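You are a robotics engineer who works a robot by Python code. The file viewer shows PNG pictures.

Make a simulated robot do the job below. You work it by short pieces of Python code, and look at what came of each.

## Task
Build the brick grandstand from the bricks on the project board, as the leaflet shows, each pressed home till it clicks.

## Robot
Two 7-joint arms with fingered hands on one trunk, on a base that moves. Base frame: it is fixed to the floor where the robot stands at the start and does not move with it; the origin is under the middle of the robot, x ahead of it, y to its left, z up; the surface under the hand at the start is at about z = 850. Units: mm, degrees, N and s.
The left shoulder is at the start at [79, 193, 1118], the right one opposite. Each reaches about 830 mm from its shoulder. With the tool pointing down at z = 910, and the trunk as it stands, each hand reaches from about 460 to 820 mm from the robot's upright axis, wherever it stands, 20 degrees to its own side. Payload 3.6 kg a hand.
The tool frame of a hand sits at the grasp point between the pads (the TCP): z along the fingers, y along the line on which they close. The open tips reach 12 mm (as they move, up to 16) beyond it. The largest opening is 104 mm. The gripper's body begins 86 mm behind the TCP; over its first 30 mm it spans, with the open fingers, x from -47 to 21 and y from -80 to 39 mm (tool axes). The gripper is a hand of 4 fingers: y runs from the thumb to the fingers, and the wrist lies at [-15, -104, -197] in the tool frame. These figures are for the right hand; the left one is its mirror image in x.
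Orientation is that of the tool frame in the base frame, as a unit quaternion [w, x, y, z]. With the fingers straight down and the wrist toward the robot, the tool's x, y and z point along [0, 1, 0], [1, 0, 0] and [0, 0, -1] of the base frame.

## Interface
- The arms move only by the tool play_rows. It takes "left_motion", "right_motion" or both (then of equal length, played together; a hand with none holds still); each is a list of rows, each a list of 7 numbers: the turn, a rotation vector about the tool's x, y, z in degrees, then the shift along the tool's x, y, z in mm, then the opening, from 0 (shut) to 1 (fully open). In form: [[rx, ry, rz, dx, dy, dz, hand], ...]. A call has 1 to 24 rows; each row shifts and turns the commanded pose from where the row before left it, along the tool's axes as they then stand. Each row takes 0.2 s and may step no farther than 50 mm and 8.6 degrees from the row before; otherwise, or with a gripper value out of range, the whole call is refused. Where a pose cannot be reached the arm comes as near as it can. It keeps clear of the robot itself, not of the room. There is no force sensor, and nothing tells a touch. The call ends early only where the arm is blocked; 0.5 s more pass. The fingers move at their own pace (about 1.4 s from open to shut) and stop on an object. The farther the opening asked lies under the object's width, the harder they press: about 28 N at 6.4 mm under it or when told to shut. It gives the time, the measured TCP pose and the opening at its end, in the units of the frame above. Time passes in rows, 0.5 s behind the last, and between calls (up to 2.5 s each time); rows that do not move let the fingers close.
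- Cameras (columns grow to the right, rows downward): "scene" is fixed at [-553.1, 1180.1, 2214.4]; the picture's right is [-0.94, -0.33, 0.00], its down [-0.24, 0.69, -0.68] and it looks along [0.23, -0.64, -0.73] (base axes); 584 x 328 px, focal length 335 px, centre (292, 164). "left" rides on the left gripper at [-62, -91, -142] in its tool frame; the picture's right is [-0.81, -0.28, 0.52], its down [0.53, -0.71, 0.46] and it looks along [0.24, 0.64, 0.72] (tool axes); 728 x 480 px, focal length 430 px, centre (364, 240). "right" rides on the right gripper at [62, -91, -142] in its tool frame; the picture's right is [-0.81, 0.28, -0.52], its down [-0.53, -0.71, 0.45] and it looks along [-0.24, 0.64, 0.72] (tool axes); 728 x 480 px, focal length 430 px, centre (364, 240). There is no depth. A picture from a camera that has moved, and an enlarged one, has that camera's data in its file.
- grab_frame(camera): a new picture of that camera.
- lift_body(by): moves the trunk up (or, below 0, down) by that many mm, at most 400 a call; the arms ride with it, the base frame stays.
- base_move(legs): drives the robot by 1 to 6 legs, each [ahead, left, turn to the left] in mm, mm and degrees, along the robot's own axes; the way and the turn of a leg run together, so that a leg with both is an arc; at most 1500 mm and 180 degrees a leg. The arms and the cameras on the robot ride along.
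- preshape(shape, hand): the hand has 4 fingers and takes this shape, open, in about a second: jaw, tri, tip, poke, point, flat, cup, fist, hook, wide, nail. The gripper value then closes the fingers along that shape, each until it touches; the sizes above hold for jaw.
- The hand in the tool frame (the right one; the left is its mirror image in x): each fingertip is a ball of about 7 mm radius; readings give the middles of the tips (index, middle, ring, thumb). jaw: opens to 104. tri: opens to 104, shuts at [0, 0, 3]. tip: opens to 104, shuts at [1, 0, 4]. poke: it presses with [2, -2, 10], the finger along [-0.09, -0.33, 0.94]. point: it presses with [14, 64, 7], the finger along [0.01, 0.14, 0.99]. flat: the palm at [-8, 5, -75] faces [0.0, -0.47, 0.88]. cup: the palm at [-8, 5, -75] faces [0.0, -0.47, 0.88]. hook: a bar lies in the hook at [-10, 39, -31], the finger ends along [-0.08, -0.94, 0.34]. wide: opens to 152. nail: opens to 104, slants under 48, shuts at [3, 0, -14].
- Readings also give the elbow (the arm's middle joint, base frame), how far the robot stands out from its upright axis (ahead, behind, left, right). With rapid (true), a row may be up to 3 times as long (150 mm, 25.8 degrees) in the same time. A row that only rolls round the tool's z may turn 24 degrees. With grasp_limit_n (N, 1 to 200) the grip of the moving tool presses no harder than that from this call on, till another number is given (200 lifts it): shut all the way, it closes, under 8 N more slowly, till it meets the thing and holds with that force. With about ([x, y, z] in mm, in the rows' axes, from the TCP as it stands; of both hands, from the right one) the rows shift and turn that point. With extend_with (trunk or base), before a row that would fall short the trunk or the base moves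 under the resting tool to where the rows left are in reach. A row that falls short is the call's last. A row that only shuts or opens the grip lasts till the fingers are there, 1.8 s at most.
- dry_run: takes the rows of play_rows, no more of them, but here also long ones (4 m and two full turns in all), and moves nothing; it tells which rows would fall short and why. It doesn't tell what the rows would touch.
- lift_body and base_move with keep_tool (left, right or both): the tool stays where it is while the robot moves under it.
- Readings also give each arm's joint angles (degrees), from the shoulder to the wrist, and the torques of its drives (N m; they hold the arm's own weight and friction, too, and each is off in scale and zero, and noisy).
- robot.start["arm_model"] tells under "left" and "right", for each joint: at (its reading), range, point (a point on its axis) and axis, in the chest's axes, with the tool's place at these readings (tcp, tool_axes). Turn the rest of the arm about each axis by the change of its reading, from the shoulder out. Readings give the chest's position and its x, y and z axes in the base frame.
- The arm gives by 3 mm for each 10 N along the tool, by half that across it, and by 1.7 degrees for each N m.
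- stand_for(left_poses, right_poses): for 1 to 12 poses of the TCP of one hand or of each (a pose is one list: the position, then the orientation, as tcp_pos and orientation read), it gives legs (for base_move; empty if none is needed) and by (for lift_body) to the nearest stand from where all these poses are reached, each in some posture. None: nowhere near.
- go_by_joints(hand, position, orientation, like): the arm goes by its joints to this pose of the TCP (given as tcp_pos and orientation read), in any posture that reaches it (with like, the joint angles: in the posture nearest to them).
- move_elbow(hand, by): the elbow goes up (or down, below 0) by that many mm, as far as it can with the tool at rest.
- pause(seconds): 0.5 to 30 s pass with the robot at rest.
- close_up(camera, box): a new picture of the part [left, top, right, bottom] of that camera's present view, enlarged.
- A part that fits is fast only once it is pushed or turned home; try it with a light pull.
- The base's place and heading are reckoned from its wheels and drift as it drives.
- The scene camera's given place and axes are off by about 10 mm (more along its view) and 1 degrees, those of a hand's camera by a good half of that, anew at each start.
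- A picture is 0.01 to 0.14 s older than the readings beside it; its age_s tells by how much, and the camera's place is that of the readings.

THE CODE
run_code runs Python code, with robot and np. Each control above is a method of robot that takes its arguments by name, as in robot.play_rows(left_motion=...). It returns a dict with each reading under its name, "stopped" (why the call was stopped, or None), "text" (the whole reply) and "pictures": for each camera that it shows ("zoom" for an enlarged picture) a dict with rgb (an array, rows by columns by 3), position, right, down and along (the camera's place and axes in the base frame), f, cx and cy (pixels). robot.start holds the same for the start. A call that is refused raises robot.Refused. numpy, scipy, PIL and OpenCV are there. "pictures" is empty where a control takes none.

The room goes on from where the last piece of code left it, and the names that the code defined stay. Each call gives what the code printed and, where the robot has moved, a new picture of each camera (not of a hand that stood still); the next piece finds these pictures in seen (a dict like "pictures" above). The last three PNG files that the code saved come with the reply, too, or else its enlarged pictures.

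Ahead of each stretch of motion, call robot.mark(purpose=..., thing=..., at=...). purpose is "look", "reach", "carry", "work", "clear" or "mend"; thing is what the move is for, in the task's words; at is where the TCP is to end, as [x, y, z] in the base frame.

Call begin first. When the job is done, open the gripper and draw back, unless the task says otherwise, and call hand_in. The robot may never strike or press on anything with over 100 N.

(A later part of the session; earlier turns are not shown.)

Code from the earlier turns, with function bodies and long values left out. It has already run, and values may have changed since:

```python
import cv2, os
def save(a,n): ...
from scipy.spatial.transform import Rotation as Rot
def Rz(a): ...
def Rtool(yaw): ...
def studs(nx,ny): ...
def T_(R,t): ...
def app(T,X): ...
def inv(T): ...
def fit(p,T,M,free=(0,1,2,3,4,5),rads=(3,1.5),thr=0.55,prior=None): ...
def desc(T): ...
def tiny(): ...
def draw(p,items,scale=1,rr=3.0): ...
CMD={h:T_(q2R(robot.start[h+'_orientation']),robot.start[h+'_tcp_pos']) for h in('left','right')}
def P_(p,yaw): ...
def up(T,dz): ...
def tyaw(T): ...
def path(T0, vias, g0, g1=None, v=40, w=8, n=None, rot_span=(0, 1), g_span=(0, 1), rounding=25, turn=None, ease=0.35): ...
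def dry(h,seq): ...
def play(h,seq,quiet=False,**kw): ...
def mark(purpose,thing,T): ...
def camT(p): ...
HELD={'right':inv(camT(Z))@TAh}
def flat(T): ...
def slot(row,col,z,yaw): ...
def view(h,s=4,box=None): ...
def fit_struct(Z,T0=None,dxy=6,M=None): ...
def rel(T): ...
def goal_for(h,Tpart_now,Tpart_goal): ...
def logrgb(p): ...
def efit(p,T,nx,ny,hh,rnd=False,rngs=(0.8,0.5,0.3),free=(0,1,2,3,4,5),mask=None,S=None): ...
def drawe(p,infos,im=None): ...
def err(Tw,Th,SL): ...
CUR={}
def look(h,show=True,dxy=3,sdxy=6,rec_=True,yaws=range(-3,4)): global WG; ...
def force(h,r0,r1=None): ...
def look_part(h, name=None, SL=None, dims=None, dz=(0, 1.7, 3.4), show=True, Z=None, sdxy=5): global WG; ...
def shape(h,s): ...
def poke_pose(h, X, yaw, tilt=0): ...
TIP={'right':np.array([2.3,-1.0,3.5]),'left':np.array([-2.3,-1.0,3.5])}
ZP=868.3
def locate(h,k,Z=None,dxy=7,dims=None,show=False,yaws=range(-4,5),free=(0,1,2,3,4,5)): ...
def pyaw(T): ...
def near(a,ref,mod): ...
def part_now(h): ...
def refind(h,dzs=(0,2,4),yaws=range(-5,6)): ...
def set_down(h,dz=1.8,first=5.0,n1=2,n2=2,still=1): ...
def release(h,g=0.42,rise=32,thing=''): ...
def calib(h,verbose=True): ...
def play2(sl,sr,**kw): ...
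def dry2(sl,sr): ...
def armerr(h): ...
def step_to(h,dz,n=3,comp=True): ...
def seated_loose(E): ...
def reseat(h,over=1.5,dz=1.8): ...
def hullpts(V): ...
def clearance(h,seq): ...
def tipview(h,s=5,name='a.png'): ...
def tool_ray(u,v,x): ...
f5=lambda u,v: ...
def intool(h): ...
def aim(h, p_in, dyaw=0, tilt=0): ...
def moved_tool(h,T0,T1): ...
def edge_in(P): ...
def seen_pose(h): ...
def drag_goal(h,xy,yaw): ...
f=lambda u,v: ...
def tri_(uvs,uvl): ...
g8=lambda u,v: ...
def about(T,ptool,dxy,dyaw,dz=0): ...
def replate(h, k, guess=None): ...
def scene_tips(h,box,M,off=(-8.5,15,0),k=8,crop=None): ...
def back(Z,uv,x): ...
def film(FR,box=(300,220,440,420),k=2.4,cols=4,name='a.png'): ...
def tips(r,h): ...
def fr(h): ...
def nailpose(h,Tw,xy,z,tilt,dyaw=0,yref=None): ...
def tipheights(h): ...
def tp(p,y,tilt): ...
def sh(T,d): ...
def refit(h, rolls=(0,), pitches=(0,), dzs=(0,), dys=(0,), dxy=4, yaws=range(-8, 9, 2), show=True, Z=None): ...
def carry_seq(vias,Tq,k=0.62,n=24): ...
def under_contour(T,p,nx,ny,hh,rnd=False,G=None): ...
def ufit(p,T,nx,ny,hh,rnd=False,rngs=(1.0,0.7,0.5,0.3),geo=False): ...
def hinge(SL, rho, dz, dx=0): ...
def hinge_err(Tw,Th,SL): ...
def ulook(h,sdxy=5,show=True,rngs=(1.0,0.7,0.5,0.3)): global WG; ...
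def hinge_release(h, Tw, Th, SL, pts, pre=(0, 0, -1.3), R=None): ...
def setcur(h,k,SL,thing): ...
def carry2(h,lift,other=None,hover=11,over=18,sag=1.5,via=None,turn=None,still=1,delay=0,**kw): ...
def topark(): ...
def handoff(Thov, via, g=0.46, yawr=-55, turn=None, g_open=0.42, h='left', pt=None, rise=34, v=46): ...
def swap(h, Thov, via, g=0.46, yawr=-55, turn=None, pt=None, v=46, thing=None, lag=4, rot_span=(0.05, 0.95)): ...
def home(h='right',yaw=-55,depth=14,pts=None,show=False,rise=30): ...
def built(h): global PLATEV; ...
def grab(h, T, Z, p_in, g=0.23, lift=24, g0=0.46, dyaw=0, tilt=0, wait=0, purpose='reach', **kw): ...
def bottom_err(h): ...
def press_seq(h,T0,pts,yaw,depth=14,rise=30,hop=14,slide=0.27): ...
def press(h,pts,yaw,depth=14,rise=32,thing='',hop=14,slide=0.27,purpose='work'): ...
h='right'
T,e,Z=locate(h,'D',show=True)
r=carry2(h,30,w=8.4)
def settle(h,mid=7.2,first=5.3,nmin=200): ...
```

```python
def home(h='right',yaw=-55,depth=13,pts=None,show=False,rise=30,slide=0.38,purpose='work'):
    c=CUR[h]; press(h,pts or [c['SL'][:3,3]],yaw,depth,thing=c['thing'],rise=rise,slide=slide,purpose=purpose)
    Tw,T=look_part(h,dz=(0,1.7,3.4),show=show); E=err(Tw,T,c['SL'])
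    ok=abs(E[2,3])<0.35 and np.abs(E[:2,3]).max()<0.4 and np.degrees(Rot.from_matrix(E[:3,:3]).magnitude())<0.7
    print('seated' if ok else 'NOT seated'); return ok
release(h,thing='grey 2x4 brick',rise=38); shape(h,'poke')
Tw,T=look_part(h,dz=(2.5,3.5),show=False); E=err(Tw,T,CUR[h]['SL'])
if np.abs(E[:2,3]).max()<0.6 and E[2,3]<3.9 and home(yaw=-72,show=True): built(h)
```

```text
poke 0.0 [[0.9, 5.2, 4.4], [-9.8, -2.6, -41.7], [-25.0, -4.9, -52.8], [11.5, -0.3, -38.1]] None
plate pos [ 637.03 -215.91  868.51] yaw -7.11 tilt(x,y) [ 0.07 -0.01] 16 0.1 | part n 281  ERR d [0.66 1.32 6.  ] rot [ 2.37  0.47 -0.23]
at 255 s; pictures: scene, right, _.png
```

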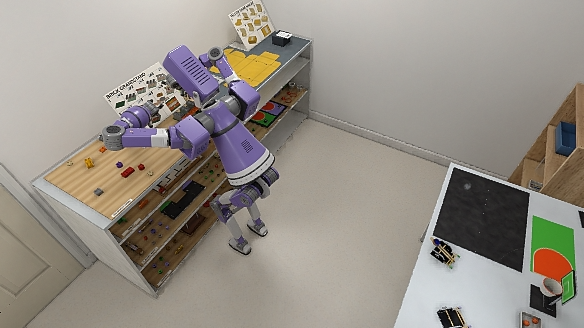

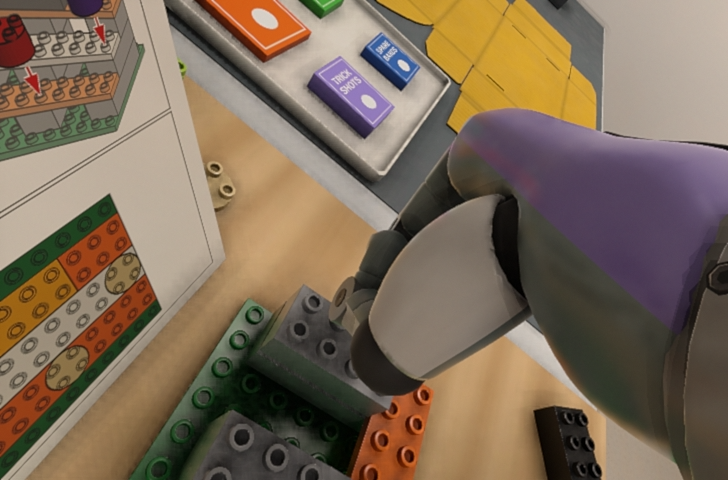

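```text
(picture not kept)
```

```python
Z=view(h,5,[180,240,460,480]); SL=CUR[h]['SL']; Tw,o,rr=fit_struct(Z,dxy=3); WG=Tw
for dz in (3.0,3.6,4.2,5,6):
    T,e=efit(Z,WG@up(SL,dz),2,4,19.2,rngs=(0.6,0.45,0.3)); print(dz,e['n'],rel(err(WG,T,SL)))
T,e=efit(Z,WG@up(SL,3.6),2,4,19.2,rngs=(0.6,0.45,0.3))
save(cv2.resize(drawe(Z,[e]),None,fx=0.8,fy=0.8,interpolation=cv2.INTER_AREA),'a.png')
```

```text
3.0 402 d [ 0.15 -0.02  3.63] rot [ 0.16  0.19 -0.01]
3.6 400 d [ 0.15 -0.02  3.63] rot [ 0.15  0.2  -0.01]
4.2 400 d [ 0.15 -0.02  3.63] rot [ 0.15  0.2  -0.01]
5 398 d [ 0.14 -0.04  3.61] rot [ 0.18  0.18 -0.01]
6 138 d [ 0.13 -0.69  4.87] rot [ 4.16 -0.34 -0.12]
at 255 s; pictures: a.png
```

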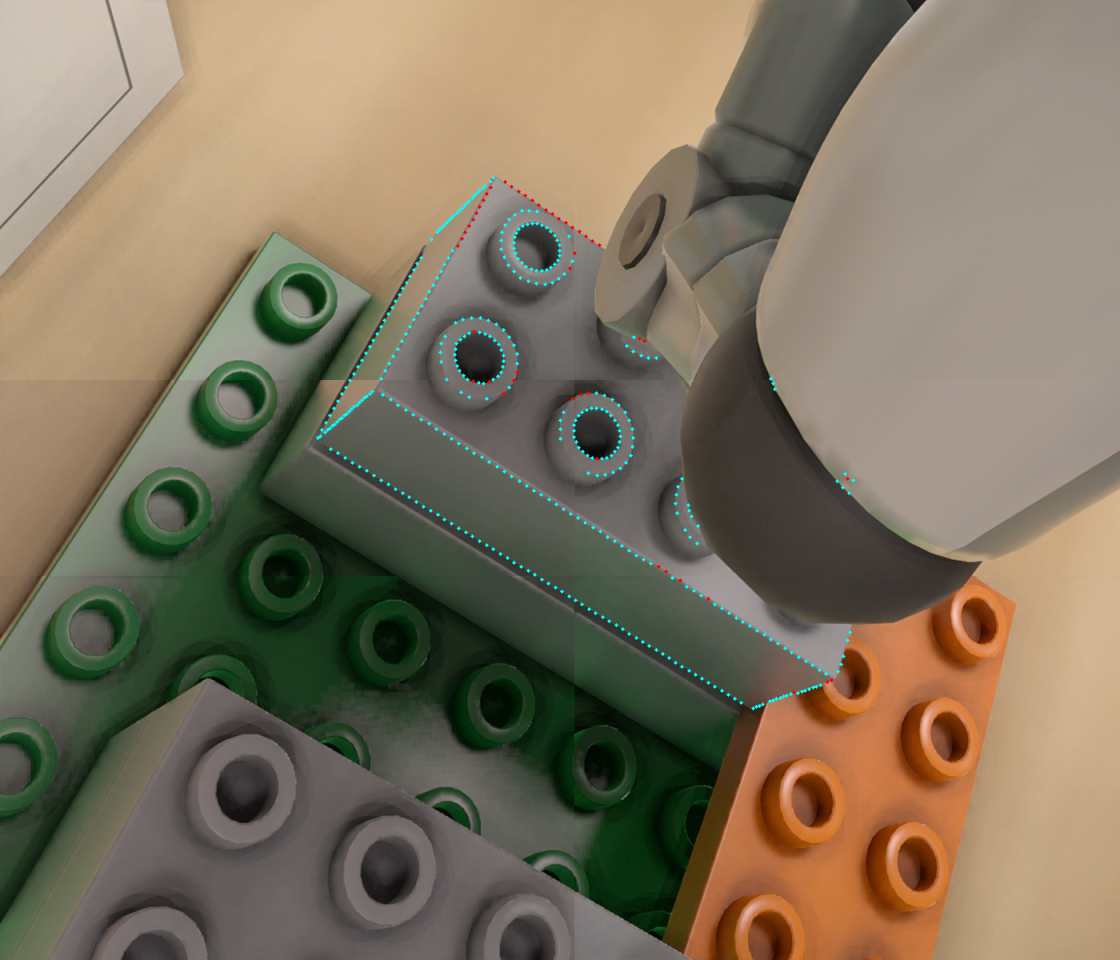

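```python
def look_part(h,name=None,SL=None,dims=None,dz=(0,1.7,3.4),show=True,Z=None,sdxy=6):
    global WG
    c=CUR[h]; SL=c['SL'] if SL is None else SL; nx,ny,hh,rnd=dims or (c['nx'],c['ny'],c['h'],c.get('rnd',False))
    if Z is None: Z=view(h,4,[0,60,520,480] if h=='right' else [208,60,728,480])
    Tw,o,rr=fit_struct(Z,dxy=sdxy); WG=Tw; best=None
    for d in dz:
        T0=Tw@up(SL,d); starts=[T0]
        if ny>2:
            try:
                T1,o2,r2=fit(Z,T0,studs(nx,ny),rads=(2,1.5),thr=0.62)
                if len(o2)>=4: starts.append(T1)
            except Exception: pass
        for T1 in starts:
          for rn in ((1.2,0.8,0.45,0.3),(0.6,0.45,0.3)):
            T,e=efit(Z,T1,nx,ny,hh,rnd,rngs=rn)
            if best is None or e['n']>best[1]['n']: best=(T,e)
    T,e=best; c['Th']=T; c['Z']=Z; c['e']=e
    print('plate',desc(Tw),len(o),rr.max().round(2),'| part n',e['n'],' ERR',rel(err(Tw,T,SL)))
    if show:
        a=drawe(Z,[e],np.clip(255*(draw(Z,[(Tw,[x[0] for x in o])])/255.)**0.75,0,255).astype(np.uint8))
        save(cv2.resize(a,None,fx=0.5,fy=0.5,interpolation=cv2.INTER_AREA),'a.png')
    else: tiny()
    return Tw,T
W=flat(WG); W[2,3]=ZP; Tq=up(poke_pose(h,app(W,SL[:3,3])+[0,0,2.85],-66),20)
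mark('work','grey 2x4 brick',up(Tq,-20)); r=play(h,path(CMD[h],[Tq],1.0,w=8.4)); print(r['right_fingertips'])
if abs(r['right_fingertips'][0][1]-0.8)<2.5 and home(yaw=-66,show=True): built(h)
```

```text
t 256.0 right tcp [ 643.4 -284.3  935. ] yaw -65.9 | meas-cmd [ 0.1 -1.1  2. ] rot [-0.1  0.3  0.1] | w 0.0 stopped None
[[3.1, 0.7, 3.1], [-9.0, -4.0, -47.0], [-23.8, -6.1, -54.9], [6.2, -2.7, -41.1]]
t 257.7 right tcp [ 647.3 -289.3  914.4] yaw -66.2 | meas-cmd [ 1.8 -1.2 14.4] rot [-0.1 -0.7 -0.2] | w 0.0 stopped None
F [-1.3 -3.  23.8] [2.7, -5.2, 0.9]
plate pos [ 638.5  -221.94  867.95] yaw -7.25 tilt(x,y) [-0.19 -0.01] 32 0.13 | part n 514  ERR d [1.18 0.07 1.65] rot [ 0.12  3.23 -0.07]
NOT seated
at 259 s; pictures: scene, right, a.png
```

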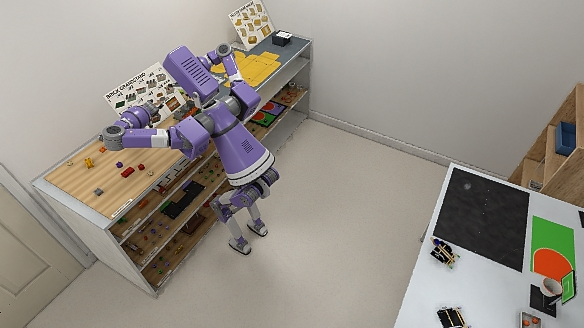

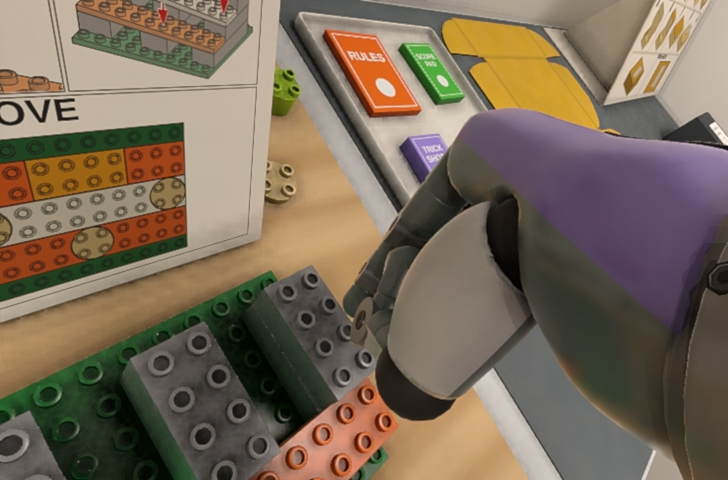

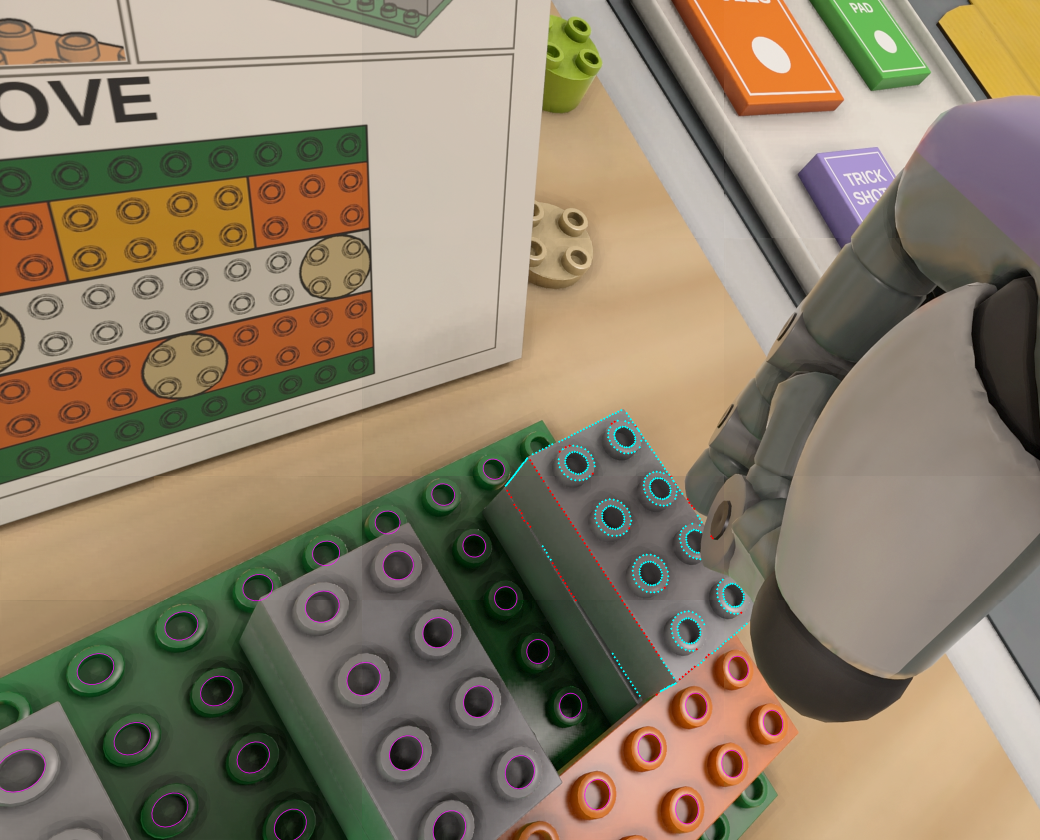

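```python
TIP['right']=np.array([2.0,1.0,3.5]); TIP['left']=np.array([-2.0,1.0,3.5])
if home(yaw=-66,pts=[SL[:3,3]+[-15.2,0,0.5]],slide=0.15,show=False): built(h)
```

```text
t 260.3 right tcp [ 631.2 -288.3  912.9] yaw -66.1 | meas-cmd [ 1.4 -1.  12.4] rot [-0.2 -0.4 -0.1] | w 0.0 stopped None
F [-3.4 -2.4 21.7] [2.4, -4.9, 1.3]
plate pos [ 638.75 -222.33  868.42] yaw -7.43 tilt(x,y) [ 0.01 -0.05] 33 0.1 | part n 576  ERR d [-0.02  0.93  0.73] rot [-1.62  0.13 -0.06]
NOT seated
at 261 s; pictures: scene, right, _.png
```

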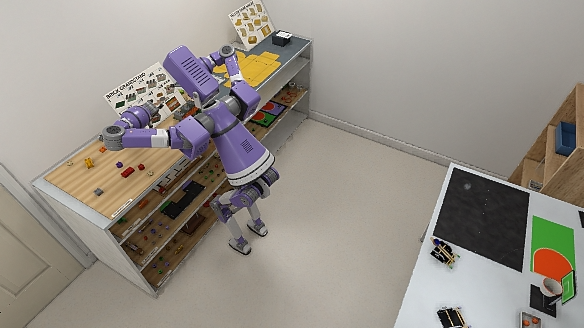

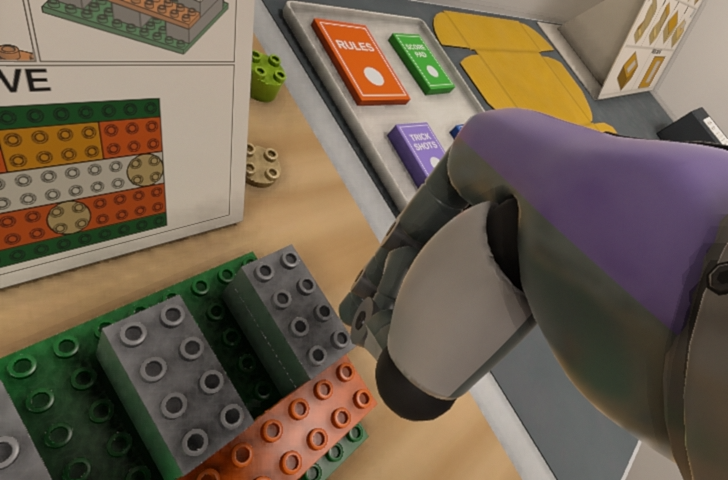

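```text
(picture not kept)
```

```python
if home(yaw=-60,pts=[SL[:3,3]+[0,-0.7,0]],depth=17,slide=0.2,show=False): built(h)
```

```text
t 263.3 right tcp [ 647.7 -293.9  912.2] yaw -60.0 | meas-cmd [ 1.9 -2.1 16.2] rot [-0.1 -0.9  0. ] | w 0.0 stopped None
F [-3.1 -6.6 27.4] [3.0, -5.0, 1.1]
plate pos [ 640.   -223.91  868.46] yaw -6.93 tilt(x,y) [0.01 0.16] 30 0.15 | part n 551  ERR d [0.02 0.18 0.19] rot [ 0.36  0.17 -0.13]
seated
at 264 s; pictures: scene, right, _.png
```

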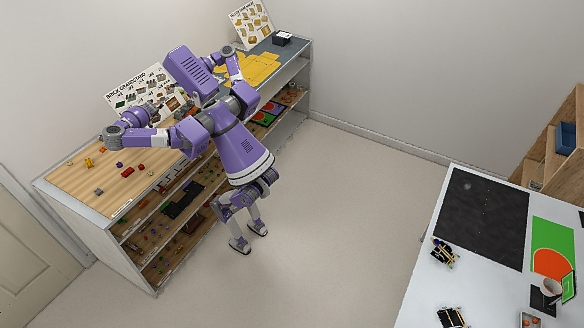

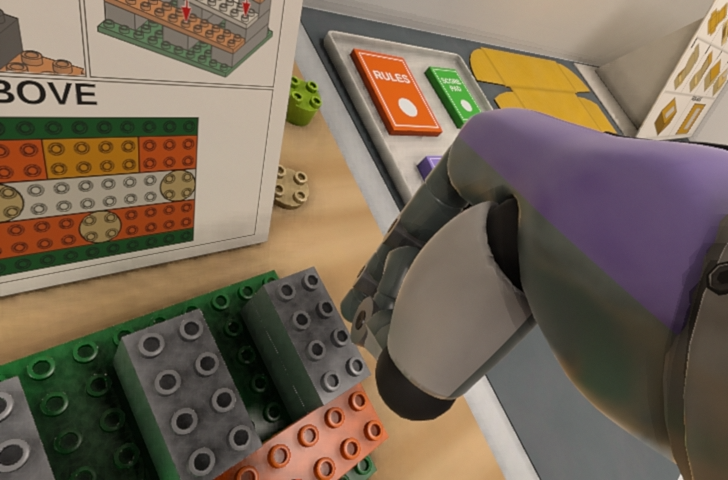

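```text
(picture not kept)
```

```python
h='left'; setcur(h,'W',slot(3.5,4.5,44.8,0),'white 2x10 plate')
T,e,Z=locate(h,'W',show=False); assert e['n']>400
def nail_aim(h,xy,zt,tilt=-2.5,dyaw=2):
    Tw=CMD[h]@intool(h); y=near(pyaw(flat(Tw)),tyaw(CMD[h]),90 if CUR[h]['ny']==2 else 180)+dyaw
    R=Rtool(y)@Rot.from_euler('x',tilt,degrees=True).as_matrix()
    return T_(R,Tw[:3,3]-R@np.array([xy[0],xy[1],zt]))
Tl=flat(T); HELD[h]=inv(camT(Z))@Tl
T0=CMD[h]; Tg=nail_aim(h,[-1.5,-3.0],-9.5); mark('reach','white 2x10 plate',up(Tg,-9))
shape(h,'nail')
Ta=up(Tg,34); seq=path(T0,[Ta],1.0,0.42,n=5,g_span=(0,0.3))+path(Ta,[Tg],0.42,n=3)
print(clearance(h,seq),dry(h,seq)['text'][:30]); r=play(h,seq,grasp_limit_n=200); moved_tool(h,T0,Tg); r0=r; print(tips(r,h))
T=refit(h)
```

```text
W pos [726.77  54.82 868.38] yaw -2.57 tilt(x,y) [0.12 0.02] studs 16 edges 1060 moved [-0.2 -0.9  0.1]
nail 97.9 [[-0.9, 58.3, 2.6], [8.5, -2.8, -44.8], [25.0, -6.6, -53.4], [0.0, -59.3, 2.6]] None
leaflet 16 wall 238 every row is in reach
left fin
t 267.4 left tcp [728.1  55.6 857.3] yaw -0.5 | meas-cmd [-2.2 -2.   3. ] rot [0.3 0.2 0.1] | w 42.8 stopped None
t 267.4 w 42.8 idx [-1.0, 29.0, -14.1] th [-0.9, -30.1, -14.3] ring z -55.0
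n 799 [726.6  54.6 868.4] yaw -2.6 roll(near up) 0.2 pitch(left up) -0.1 in tool [ -0.3  -3.4 -10.4]
tips in part frame: idx [32.3  0.5  5. ] thumb [-26.8  -1.7   2.8]
at 267 s; pictures: scene, left, a.png
```

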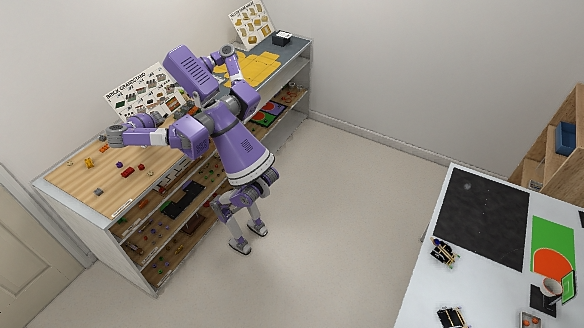

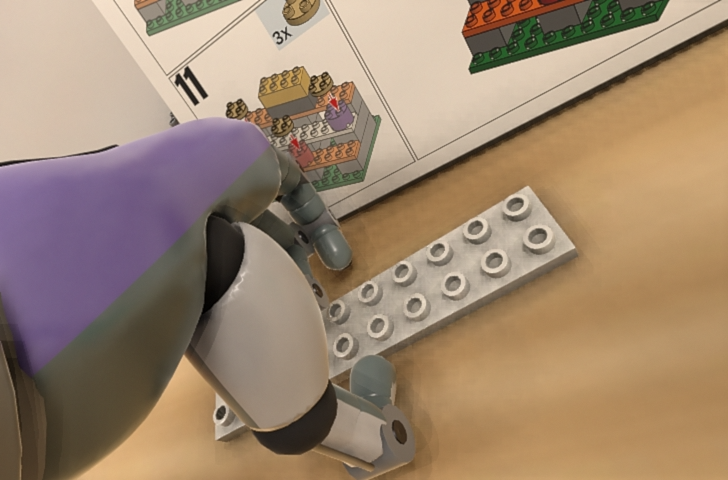

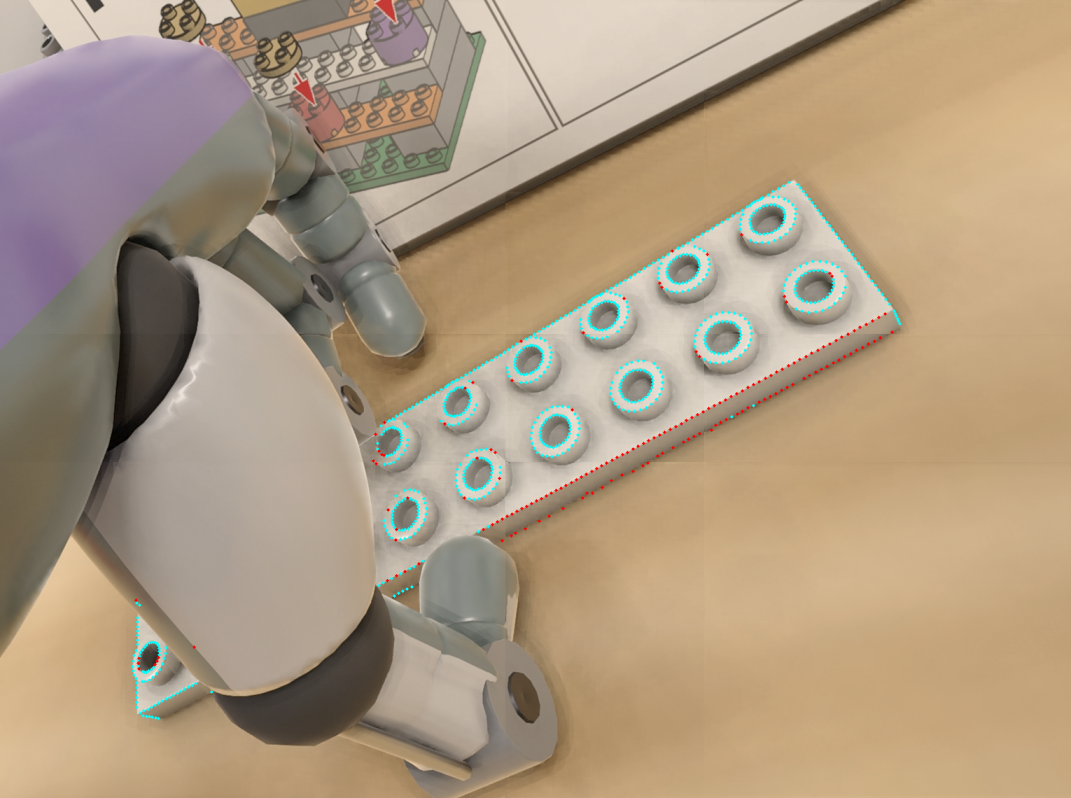

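```python
T0=CMD[h]; Tg=nail_aim(h,[-1.8,-4.0],-19.0); Ta=nail_aim(h,[-1.8,-4.0],-13.0)
r=play(h,[(Ta,0.42)]+path(Ta,[Tg],0.42,n=2),grasp_limit_n=4); moved_tool(h,T0,up(Tg,4.5)); F=force(h,r0); print(F.round(1))
if F[2]>4:
    r=play(h,[(up(Tg,-0.1),0.0)],quiet=True,grasp_limit_n=4); print(tips(r,h),force(h,r0).round(1))
    T=refit(h,rolls=(0,12,20),dzs=(0,5))
```

```text
t 268.4 left tcp [729.9  57.4 852.4] yaw -1.1 | meas-cmd [-1.3 -1.7  6.6] rot [ 0.1  0.3 -0.3] | w 43.0 stopped None
[-1.4  0.1  8.7]
t 269.7 w 28.1 idx [-1.5, 19.2, -13.8] th [-1.3, -24.2, -16.0] ring z -58.0 [-2.6 -0.2  6.3]
n 765 [727.9  55.7 869.1] yaw -2.9 roll(near up) 0.1 pitch(left up) -0.0 in tool [ -2.3  -2.5 -15.8]
tips in part frame: idx [21.7  1.5 -1.1] thumb [-21.7   0.4  -0.7]
at 270 s; pictures: scene, left, a.png
```

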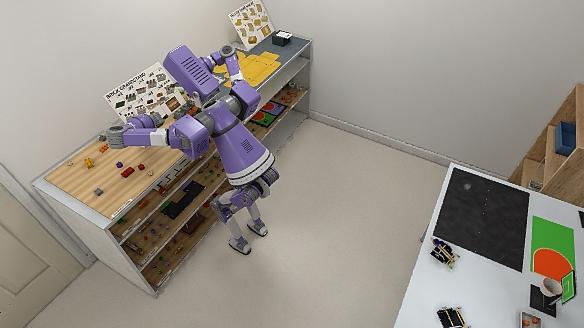

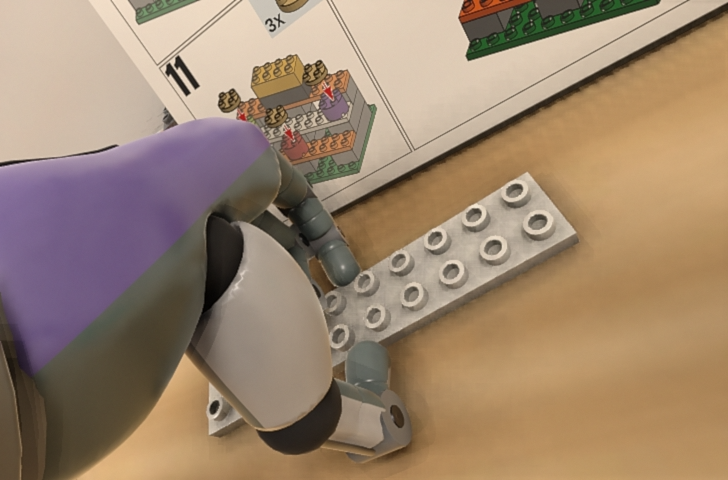

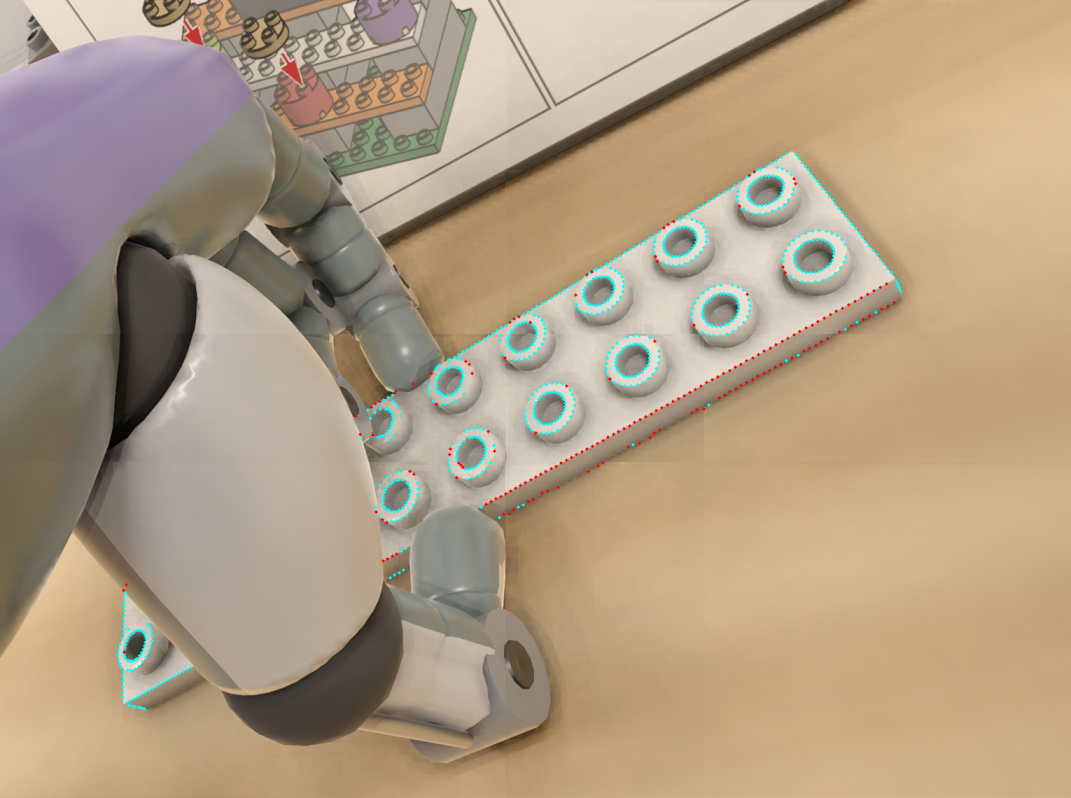

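```python
def tilted(T,deg,ptool):
    A=T_(np.eye(3),ptool); return T@A@T_(Rot.from_euler('x',deg,degrees=True).as_matrix(),[0,0,0])@inv(A)
T0=CMD[h]; T1=up(tilted(T0,-1.5,[0,-22,-5]),-3)
mark('work','white 2x10 plate',T1)
r=play(h,[(T1,0.0),(T1,0.0)],quiet=True,grasp_limit_n=6); print(tips(r,h),force(h,r0).round(1))
T=refit(h,rolls=(0,12,20),dzs=(0,5))
```

```text
t 270.5 w 27.0 idx [-2.0, 19.4, -13.9] th [-1.3, -22.8, -16.3] ring z -63.9 [-3.9 -0.  11.5]
n 782 [729.3  54.9 867.5] yaw -1.4 roll(near up) -0.9 pitch(left up) 0.1 in tool [ -2.8  -0.9 -15.2]
tips in part frame: idx [20.3  1.  -0.2] thumb [-21.9   1.2  -0. ]
at 271 s; pictures: scene, a.png
```

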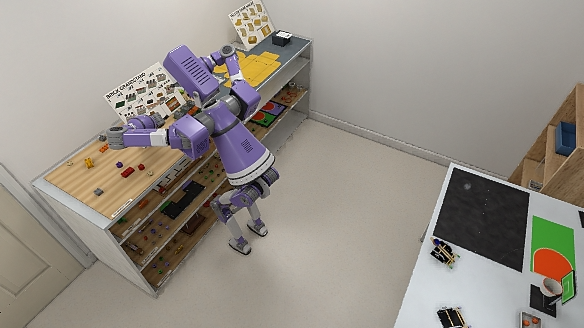

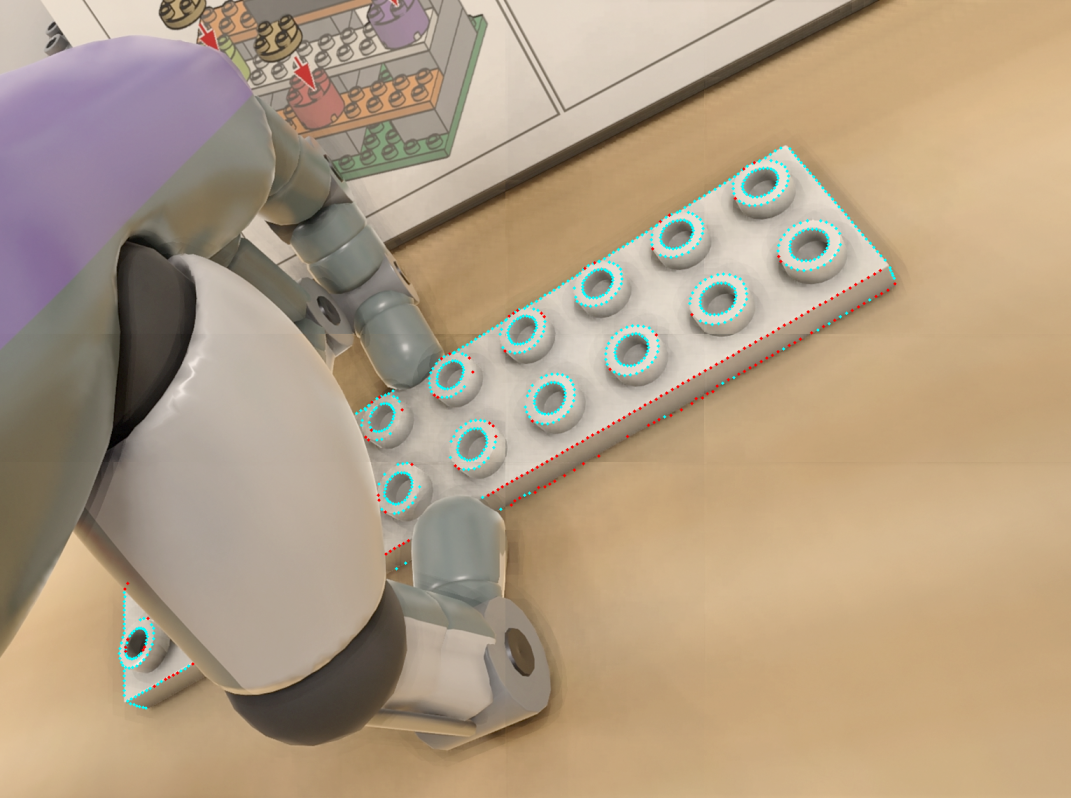

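```python
T0=CMD[h]; mark('carry','white 2x10 plate',up(T0,30))
r=play(h,[(up(T0,d),0.0) for d in (4,7.5,10.5)],quiet=True); print(tips(r,h),force(h,r0).round(1),r['left_tcp_pos'])
T=refit(h,rolls=(0,-8,8),dzs=(0,-3))
for c in ([15.7,0,-10.4],[-15.7,0,-10.4]): print(app(T,c).round(1))
```

```text
t 271.6 w 26.2 idx [-2.4, 18.7, -13.0] th [-2.4, -23.4, -14.7] ring z -66.9 [ 1.  -0.6 -1. ] [730.5, 61.8, 853.2]
n 791 [729.8  57.2 869.2] yaw -1.1 roll(near up) -2.3 pitch(left up) 0.1 in tool [ -2.9  -1.4 -14.6]
tips in part frame: idx [20.2  0.7 -1.1] thumb [-22.    0.3  -0.6]
[745.9  56.9 859.5]
[714.5  57.5 858.2]
at 272 s; pictures: scene, a.png
```

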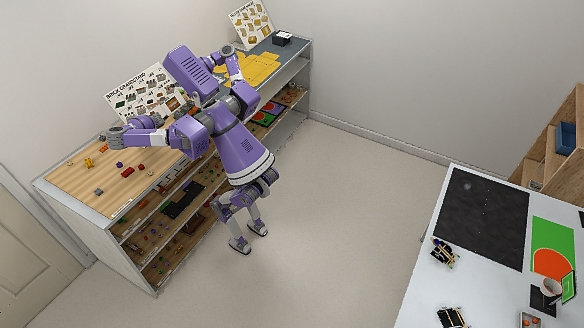

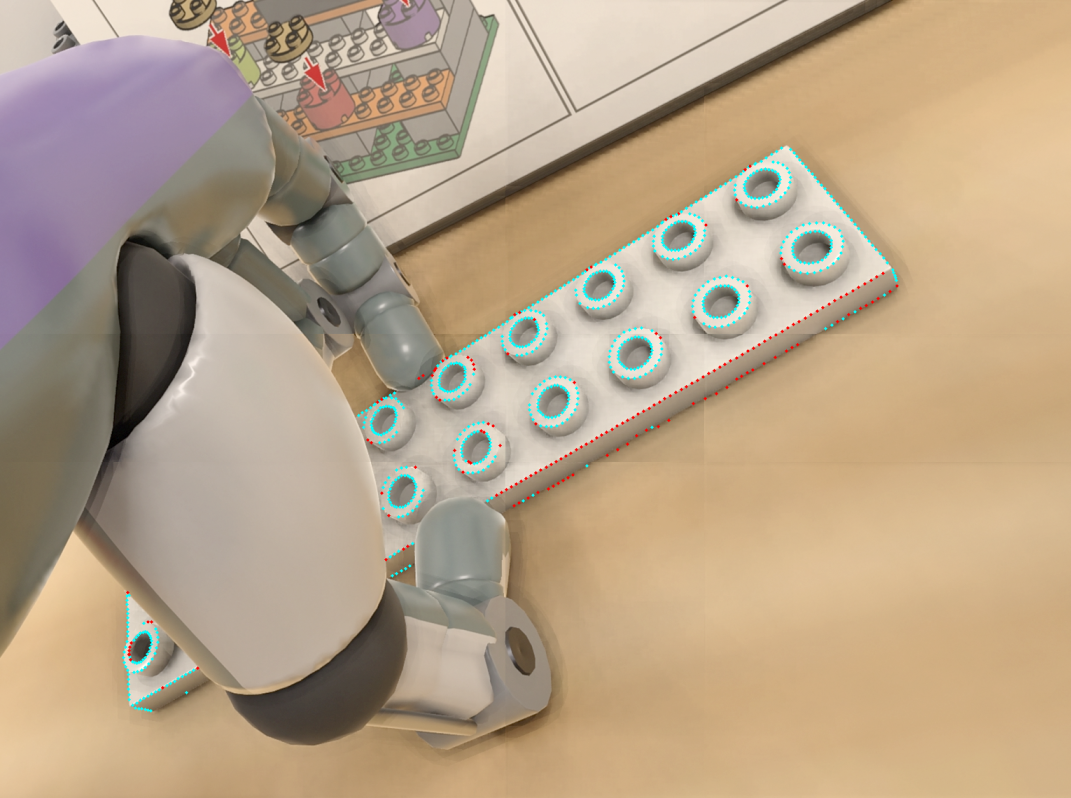

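```python
T0=CMD[h]
r=play(h,[(up(T0,d),0.0) for d in (3,6.5)],quiet=True); print(tips(r,h),r['left_tcp_pos'])
T=refit(h,rolls=(0,-10,8),dzs=(0,-4))
for c in ([15.7,0,-10.4],[-15.7,0,-10.4]): print(app(T,c).round(1))
```

```text
t 272.4 w 26.3 idx [-2.4, 18.7, -13.0] th [-2.4, -23.4, -14.7] ring z -66.9 [730.4, 60.0, 860.7]
n 873 [729.   56.2 876.9] yaw -1.2 roll(near up) -2.1 pitch(left up) 3.5 in tool [ -3.3  -1.4 -14.4]
tips in part frame: idx [20.1  1.1 -0.8] thumb [-22.    0.6  -0.4]
[745.   56.5 867.1]
[713.7  57.2 866. ]
at 272 s; pictures: scene, left, a.png
```

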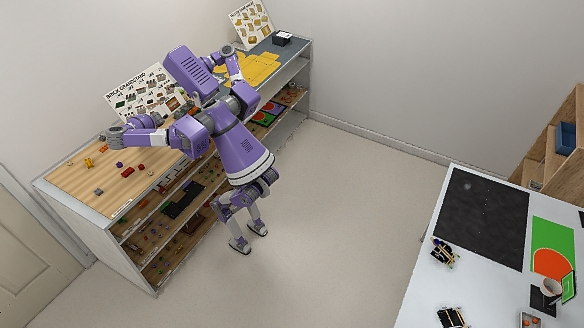

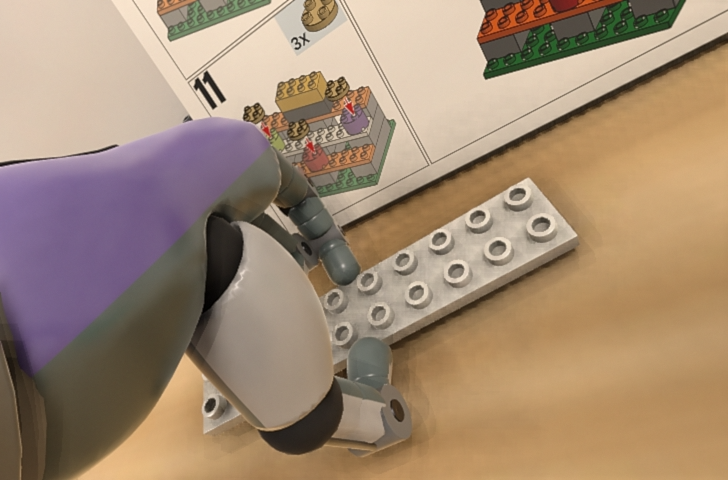

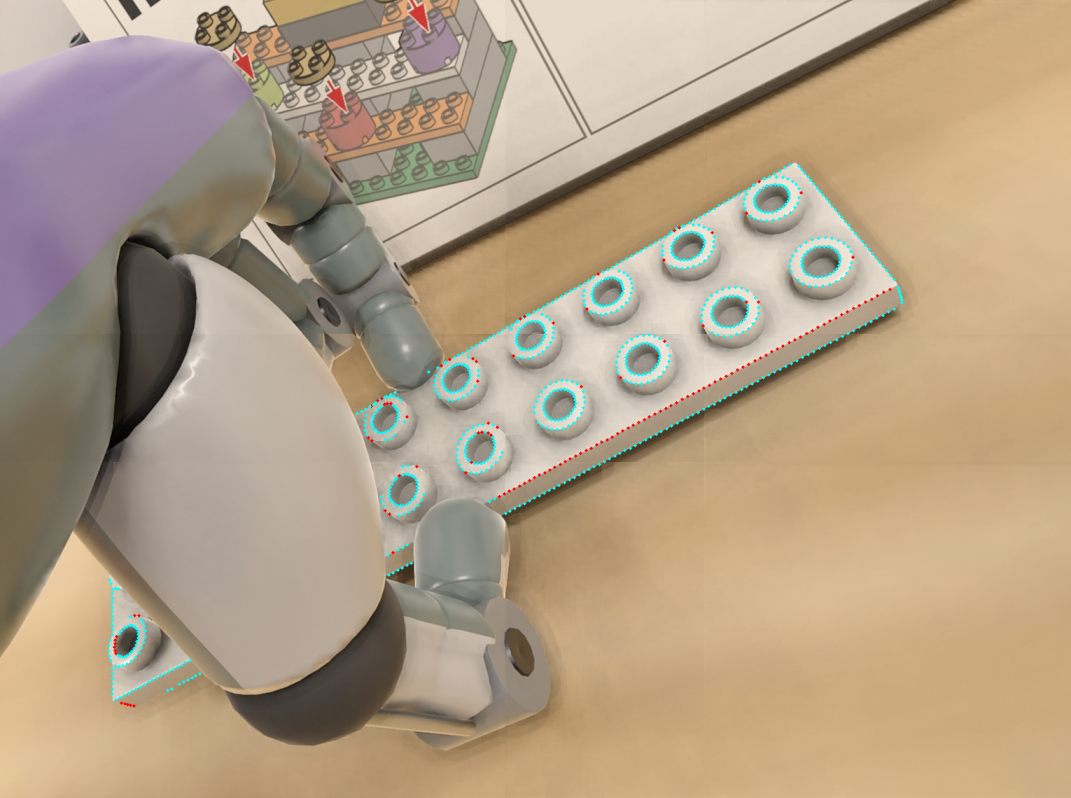

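```python
T0=CMD[h]; Tm=sh(T0,[-45,-110,68]); Tm=T_(Rz(-3)@T0[:3,:3],Tm[:3,3])
sl=path(T0,[sh(T0,[-3,0,40])[:3,3],Tm],0.0,v=30,rounding=30); sr=topark()
t=dry2(sl,sr); print(len(sl),t[:30],clearance(h,sl)); assert t.startswith('every')
mark('carry','white 2x10 plate',P_([640,-224,899],-5)); r=play2(sl,sr); print(tips(r,h))
T=refit(h,pitches=(0,5,10),show=True)
```

```text
7 every row is in reach
left fin leaflet 26 wall 239
t 274.3 left tcp [685.9 -49.9 931.3] yaw -3.8 | meas-cmd [-0.4  1.   3.1] rot [ 0.1  0.3 -0. ] | w 25.7 stopped None
t 274.3 right tcp [ 591.3 -411.2  960.5] yaw -55.0 | meas-cmd [ 1.3 -1.2  0.5] rot [0.2 0.2 0. ] | w 0.0 stopped None
t 274.3 w 25.7 idx [-2.4, 18.7, -13.0] th [0.2, -23.1, -14.4] ring z -66.9
n 883 [685.3 -53.5 945. ] yaw -7.0 roll(near up) -2.6 pitch(left up) 7.5 in tool [ -3.   -1.7 -13.7]
tips in part frame: idx [20.4  1.7 -0.5] thumb [-21.5   2.    0.1]
at 274 s; pictures: scene, right, left, a.png
```

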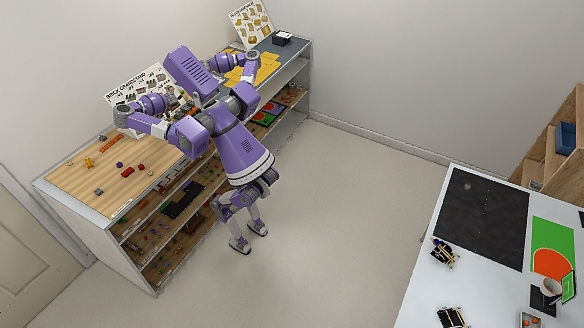

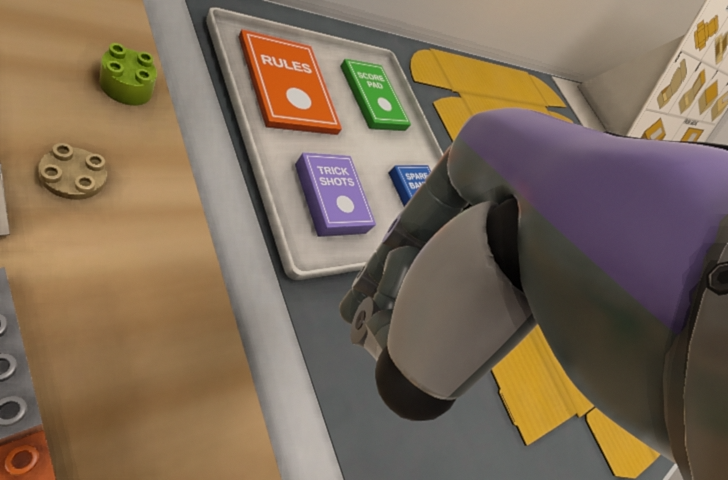

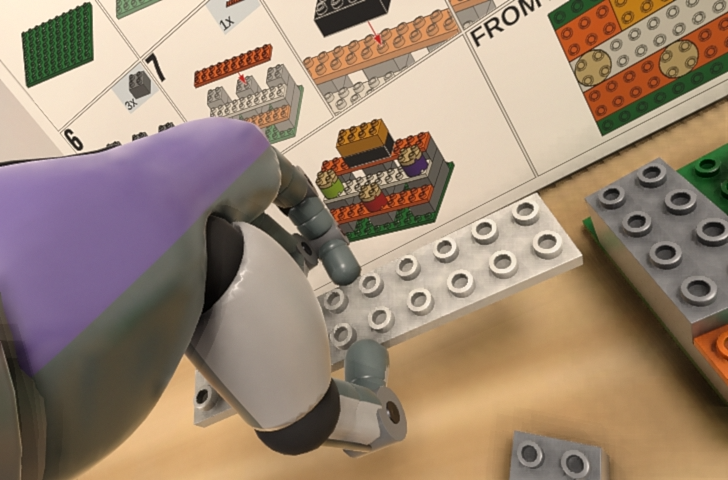

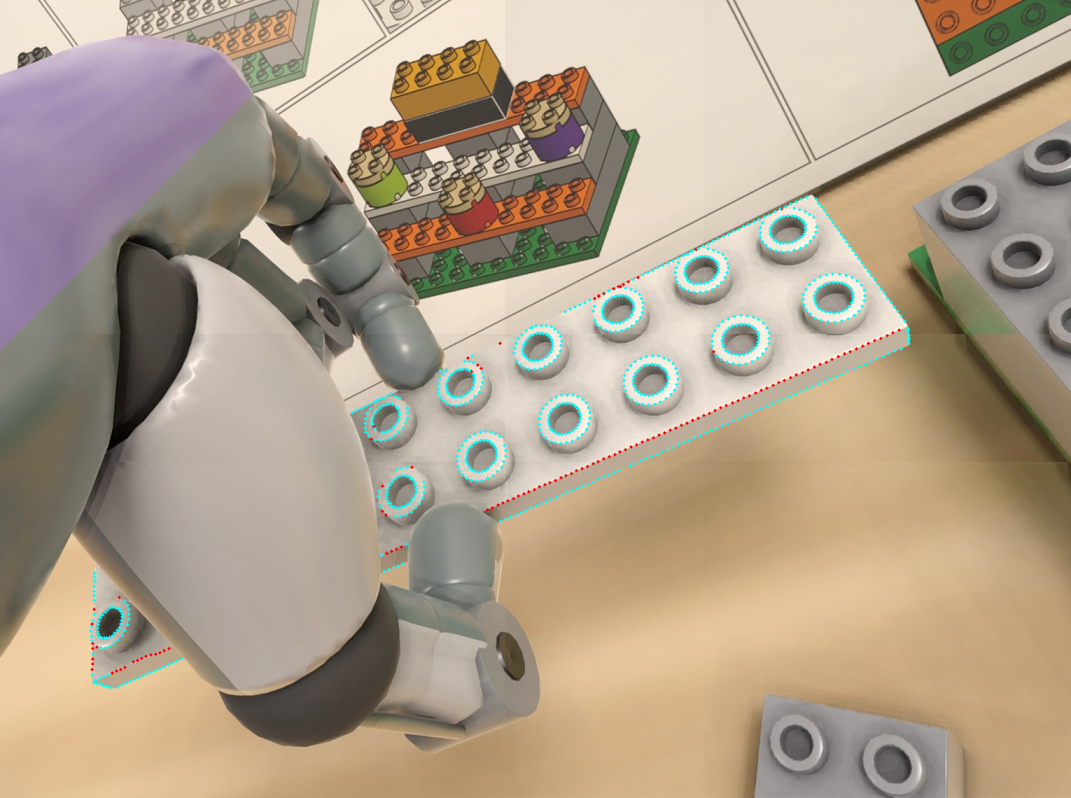

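```python
SL=CUR[h]['SL']; W=flat(WG); W[2,3]=ZP
Tn=part_now(h)@T_(Rot.from_euler('x',2.5,degrees=True).as_matrix(),[0,0,0])
Tp=goal_for(h,Tn,W@up(SL,8.5)); print(Tp[:3,3],tyaw(Tp)); a=Tp[:3,3].copy(); a[2]=CMD[h][2,3]-2
seq=path(CMD[h],[a,Tp],0.0,v=40,rounding=14,rot_span=(0,0.6)); t=dry(h,seq)['text']; print(len(seq),t[:30],clearance(h,seq)); assert t.startswith('every')
r=play(h,seq); print(tips(r,h))
def plook(h,show=True):
    global WG
    c=CUR[h]; Z=view(h,4,[180,100,728,480] if h=='left' else [0,100,548,480]); T0=camT(Z)@HELD[h]
    Th=refit(h,pitches=(0,3,6) if c['ny']>2 else (0,),Z=Z,show=False,dxy=3,yaws=range(-3,4)); Tw,o,rr=fit_struct(Z,dxy=6); WG=Tw; c['Th']=Th; c['Z']=Z
    Th,e=efit(Z,Th,c['nx'],c['ny'],c['h'],c['rnd'],rngs=(0.3,)); c['e']=e
    print('plate',desc(Tw),len(o),rr.max().round(2),'| slip',rel(inv(T0)@Th)); print('   ERR',rel(err(Tw,Th,c['SL'])),'bottom',bottom_err(h).round(2))
    if show: save(cv2.resize(drawe(Z,[e],np.clip(255*(draw(Z,[(Tw,[x[0] for x in o])])/255.)**0.75,0,255).astype(np.uint8)),None,fx=0.5,fy=0.5,interpolation=cv2.INTER_AREA),'a.png')
    return Tw,Th
Tw,Th=plook(h); print(armerr(h))
```

```text
[ 641.8966428  -223.40959026  907.62666408] -3.542459436426169
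6 every row is in reach
left fin leaflet 63 wall 261
t 276.0 left tcp [ 640.  -220.1  911. ] yaw -3.7 | meas-cmd [-1.9  3.3  3.4] rot [ 0.  -0.  -0.2] | w 26.4 stopped None
t 276.0 w 26.4 idx [-2.5, 18.7, -13.4] th [-0.9, -23.2, -14.9] ring z -66.9
n 889 [ 641.5 -222.   926.2] yaw -7.5 roll(near up) 1.4 pitch(left up) -1.6 in tool [ -3.2  -1.3 -13.9]
tips in part frame: idx [20.   1.9  0.1] thumb [-22.    1.   -0.1]
plate pos [ 640.49 -226.15  869.02] yaw -6.94 tilt(x,y) [ 0.09 -0.09] 19 0.11 | slip d [ 0.4  -0.11  0.23] rot [ 0.78  1.35 -0.28]
   ERR d [ 0.36  4.3  12.36] rot [-1.68  1.33 -0.57] bottom [ 0.11  4.   12.37]
[-0.41764616  2.68975268  3.86293541]
at 276 s; pictures: scene, left, _.png, a.png
```

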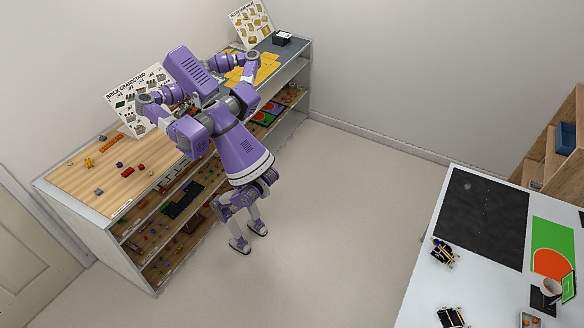

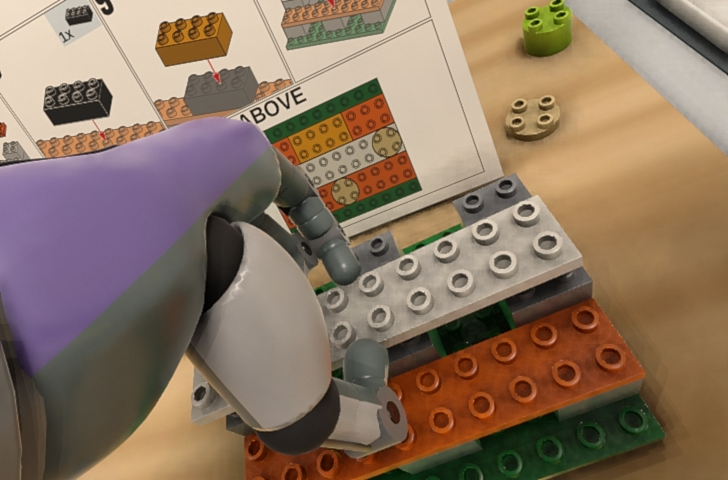

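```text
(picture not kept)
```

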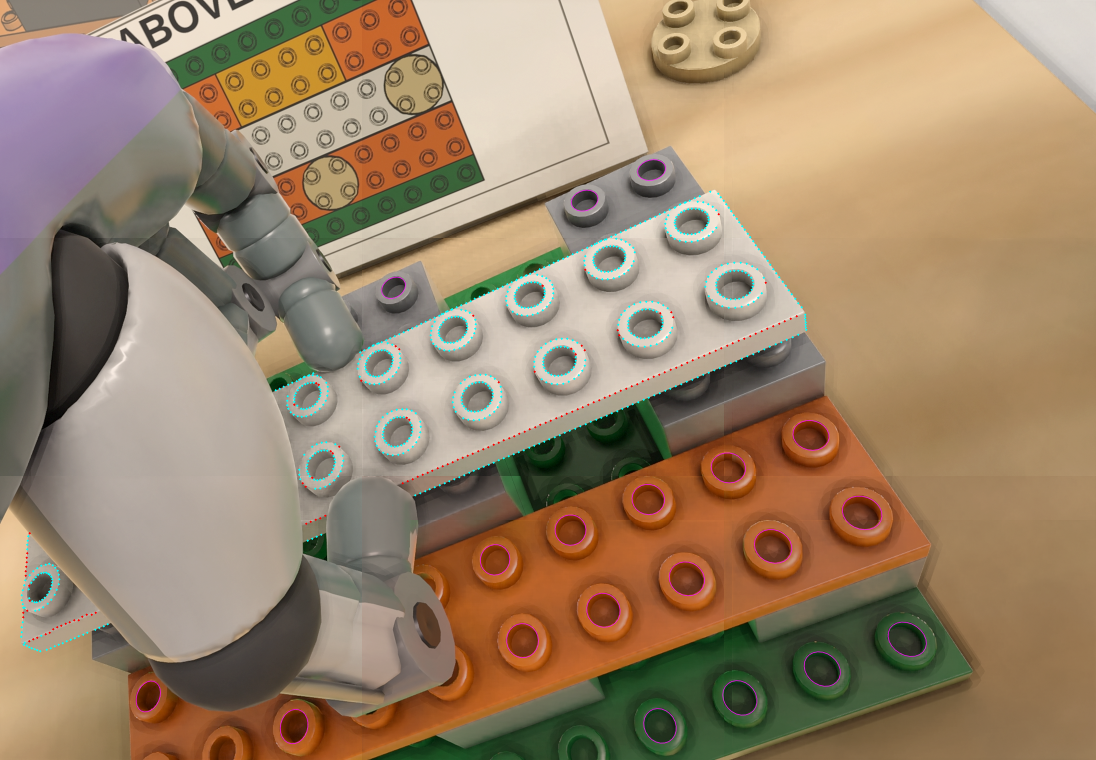

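```python
step_to(h,6.8,comp=False); Tw,Th=plook(h,show=False); print(armerr(h))
```

```text
arm err [-0.4  2.7  3.9] k 0
t 276.9 left tcp [ 639.8 -227.1  905.1] yaw -3.4 | meas-cmd [-1.7  0.   3.1] rot [ 0.1  0.3 -0.4] | w 27.4 stopped None
n 871 [ 638.8 -226.5  920.6] yaw -7.3 roll(near up) 2.2 pitch(left up) 0.3 in tool [ -3.3  -0.8 -14.2]
tips in part frame: idx [20.6  1.8  0.6] thumb [-22.    1.2   0.1]
plate pos [ 638.87 -224.96  868.19] yaw -6.94 tilt(x,y) [ 0.08 -0.03] 23 0.1 | slip d [ 0.56 -0.08  0.36] rot [ 0.39  1.84 -0.28]
   ERR d [ 0.06 -1.51  7.57] rot [ 0.33  2.08 -0.39] bottom [-0.32 -1.45  7.58]
[-1.57565428  0.92696516  3.53141045]
at 277 s; pictures: scene, left, _.png
```

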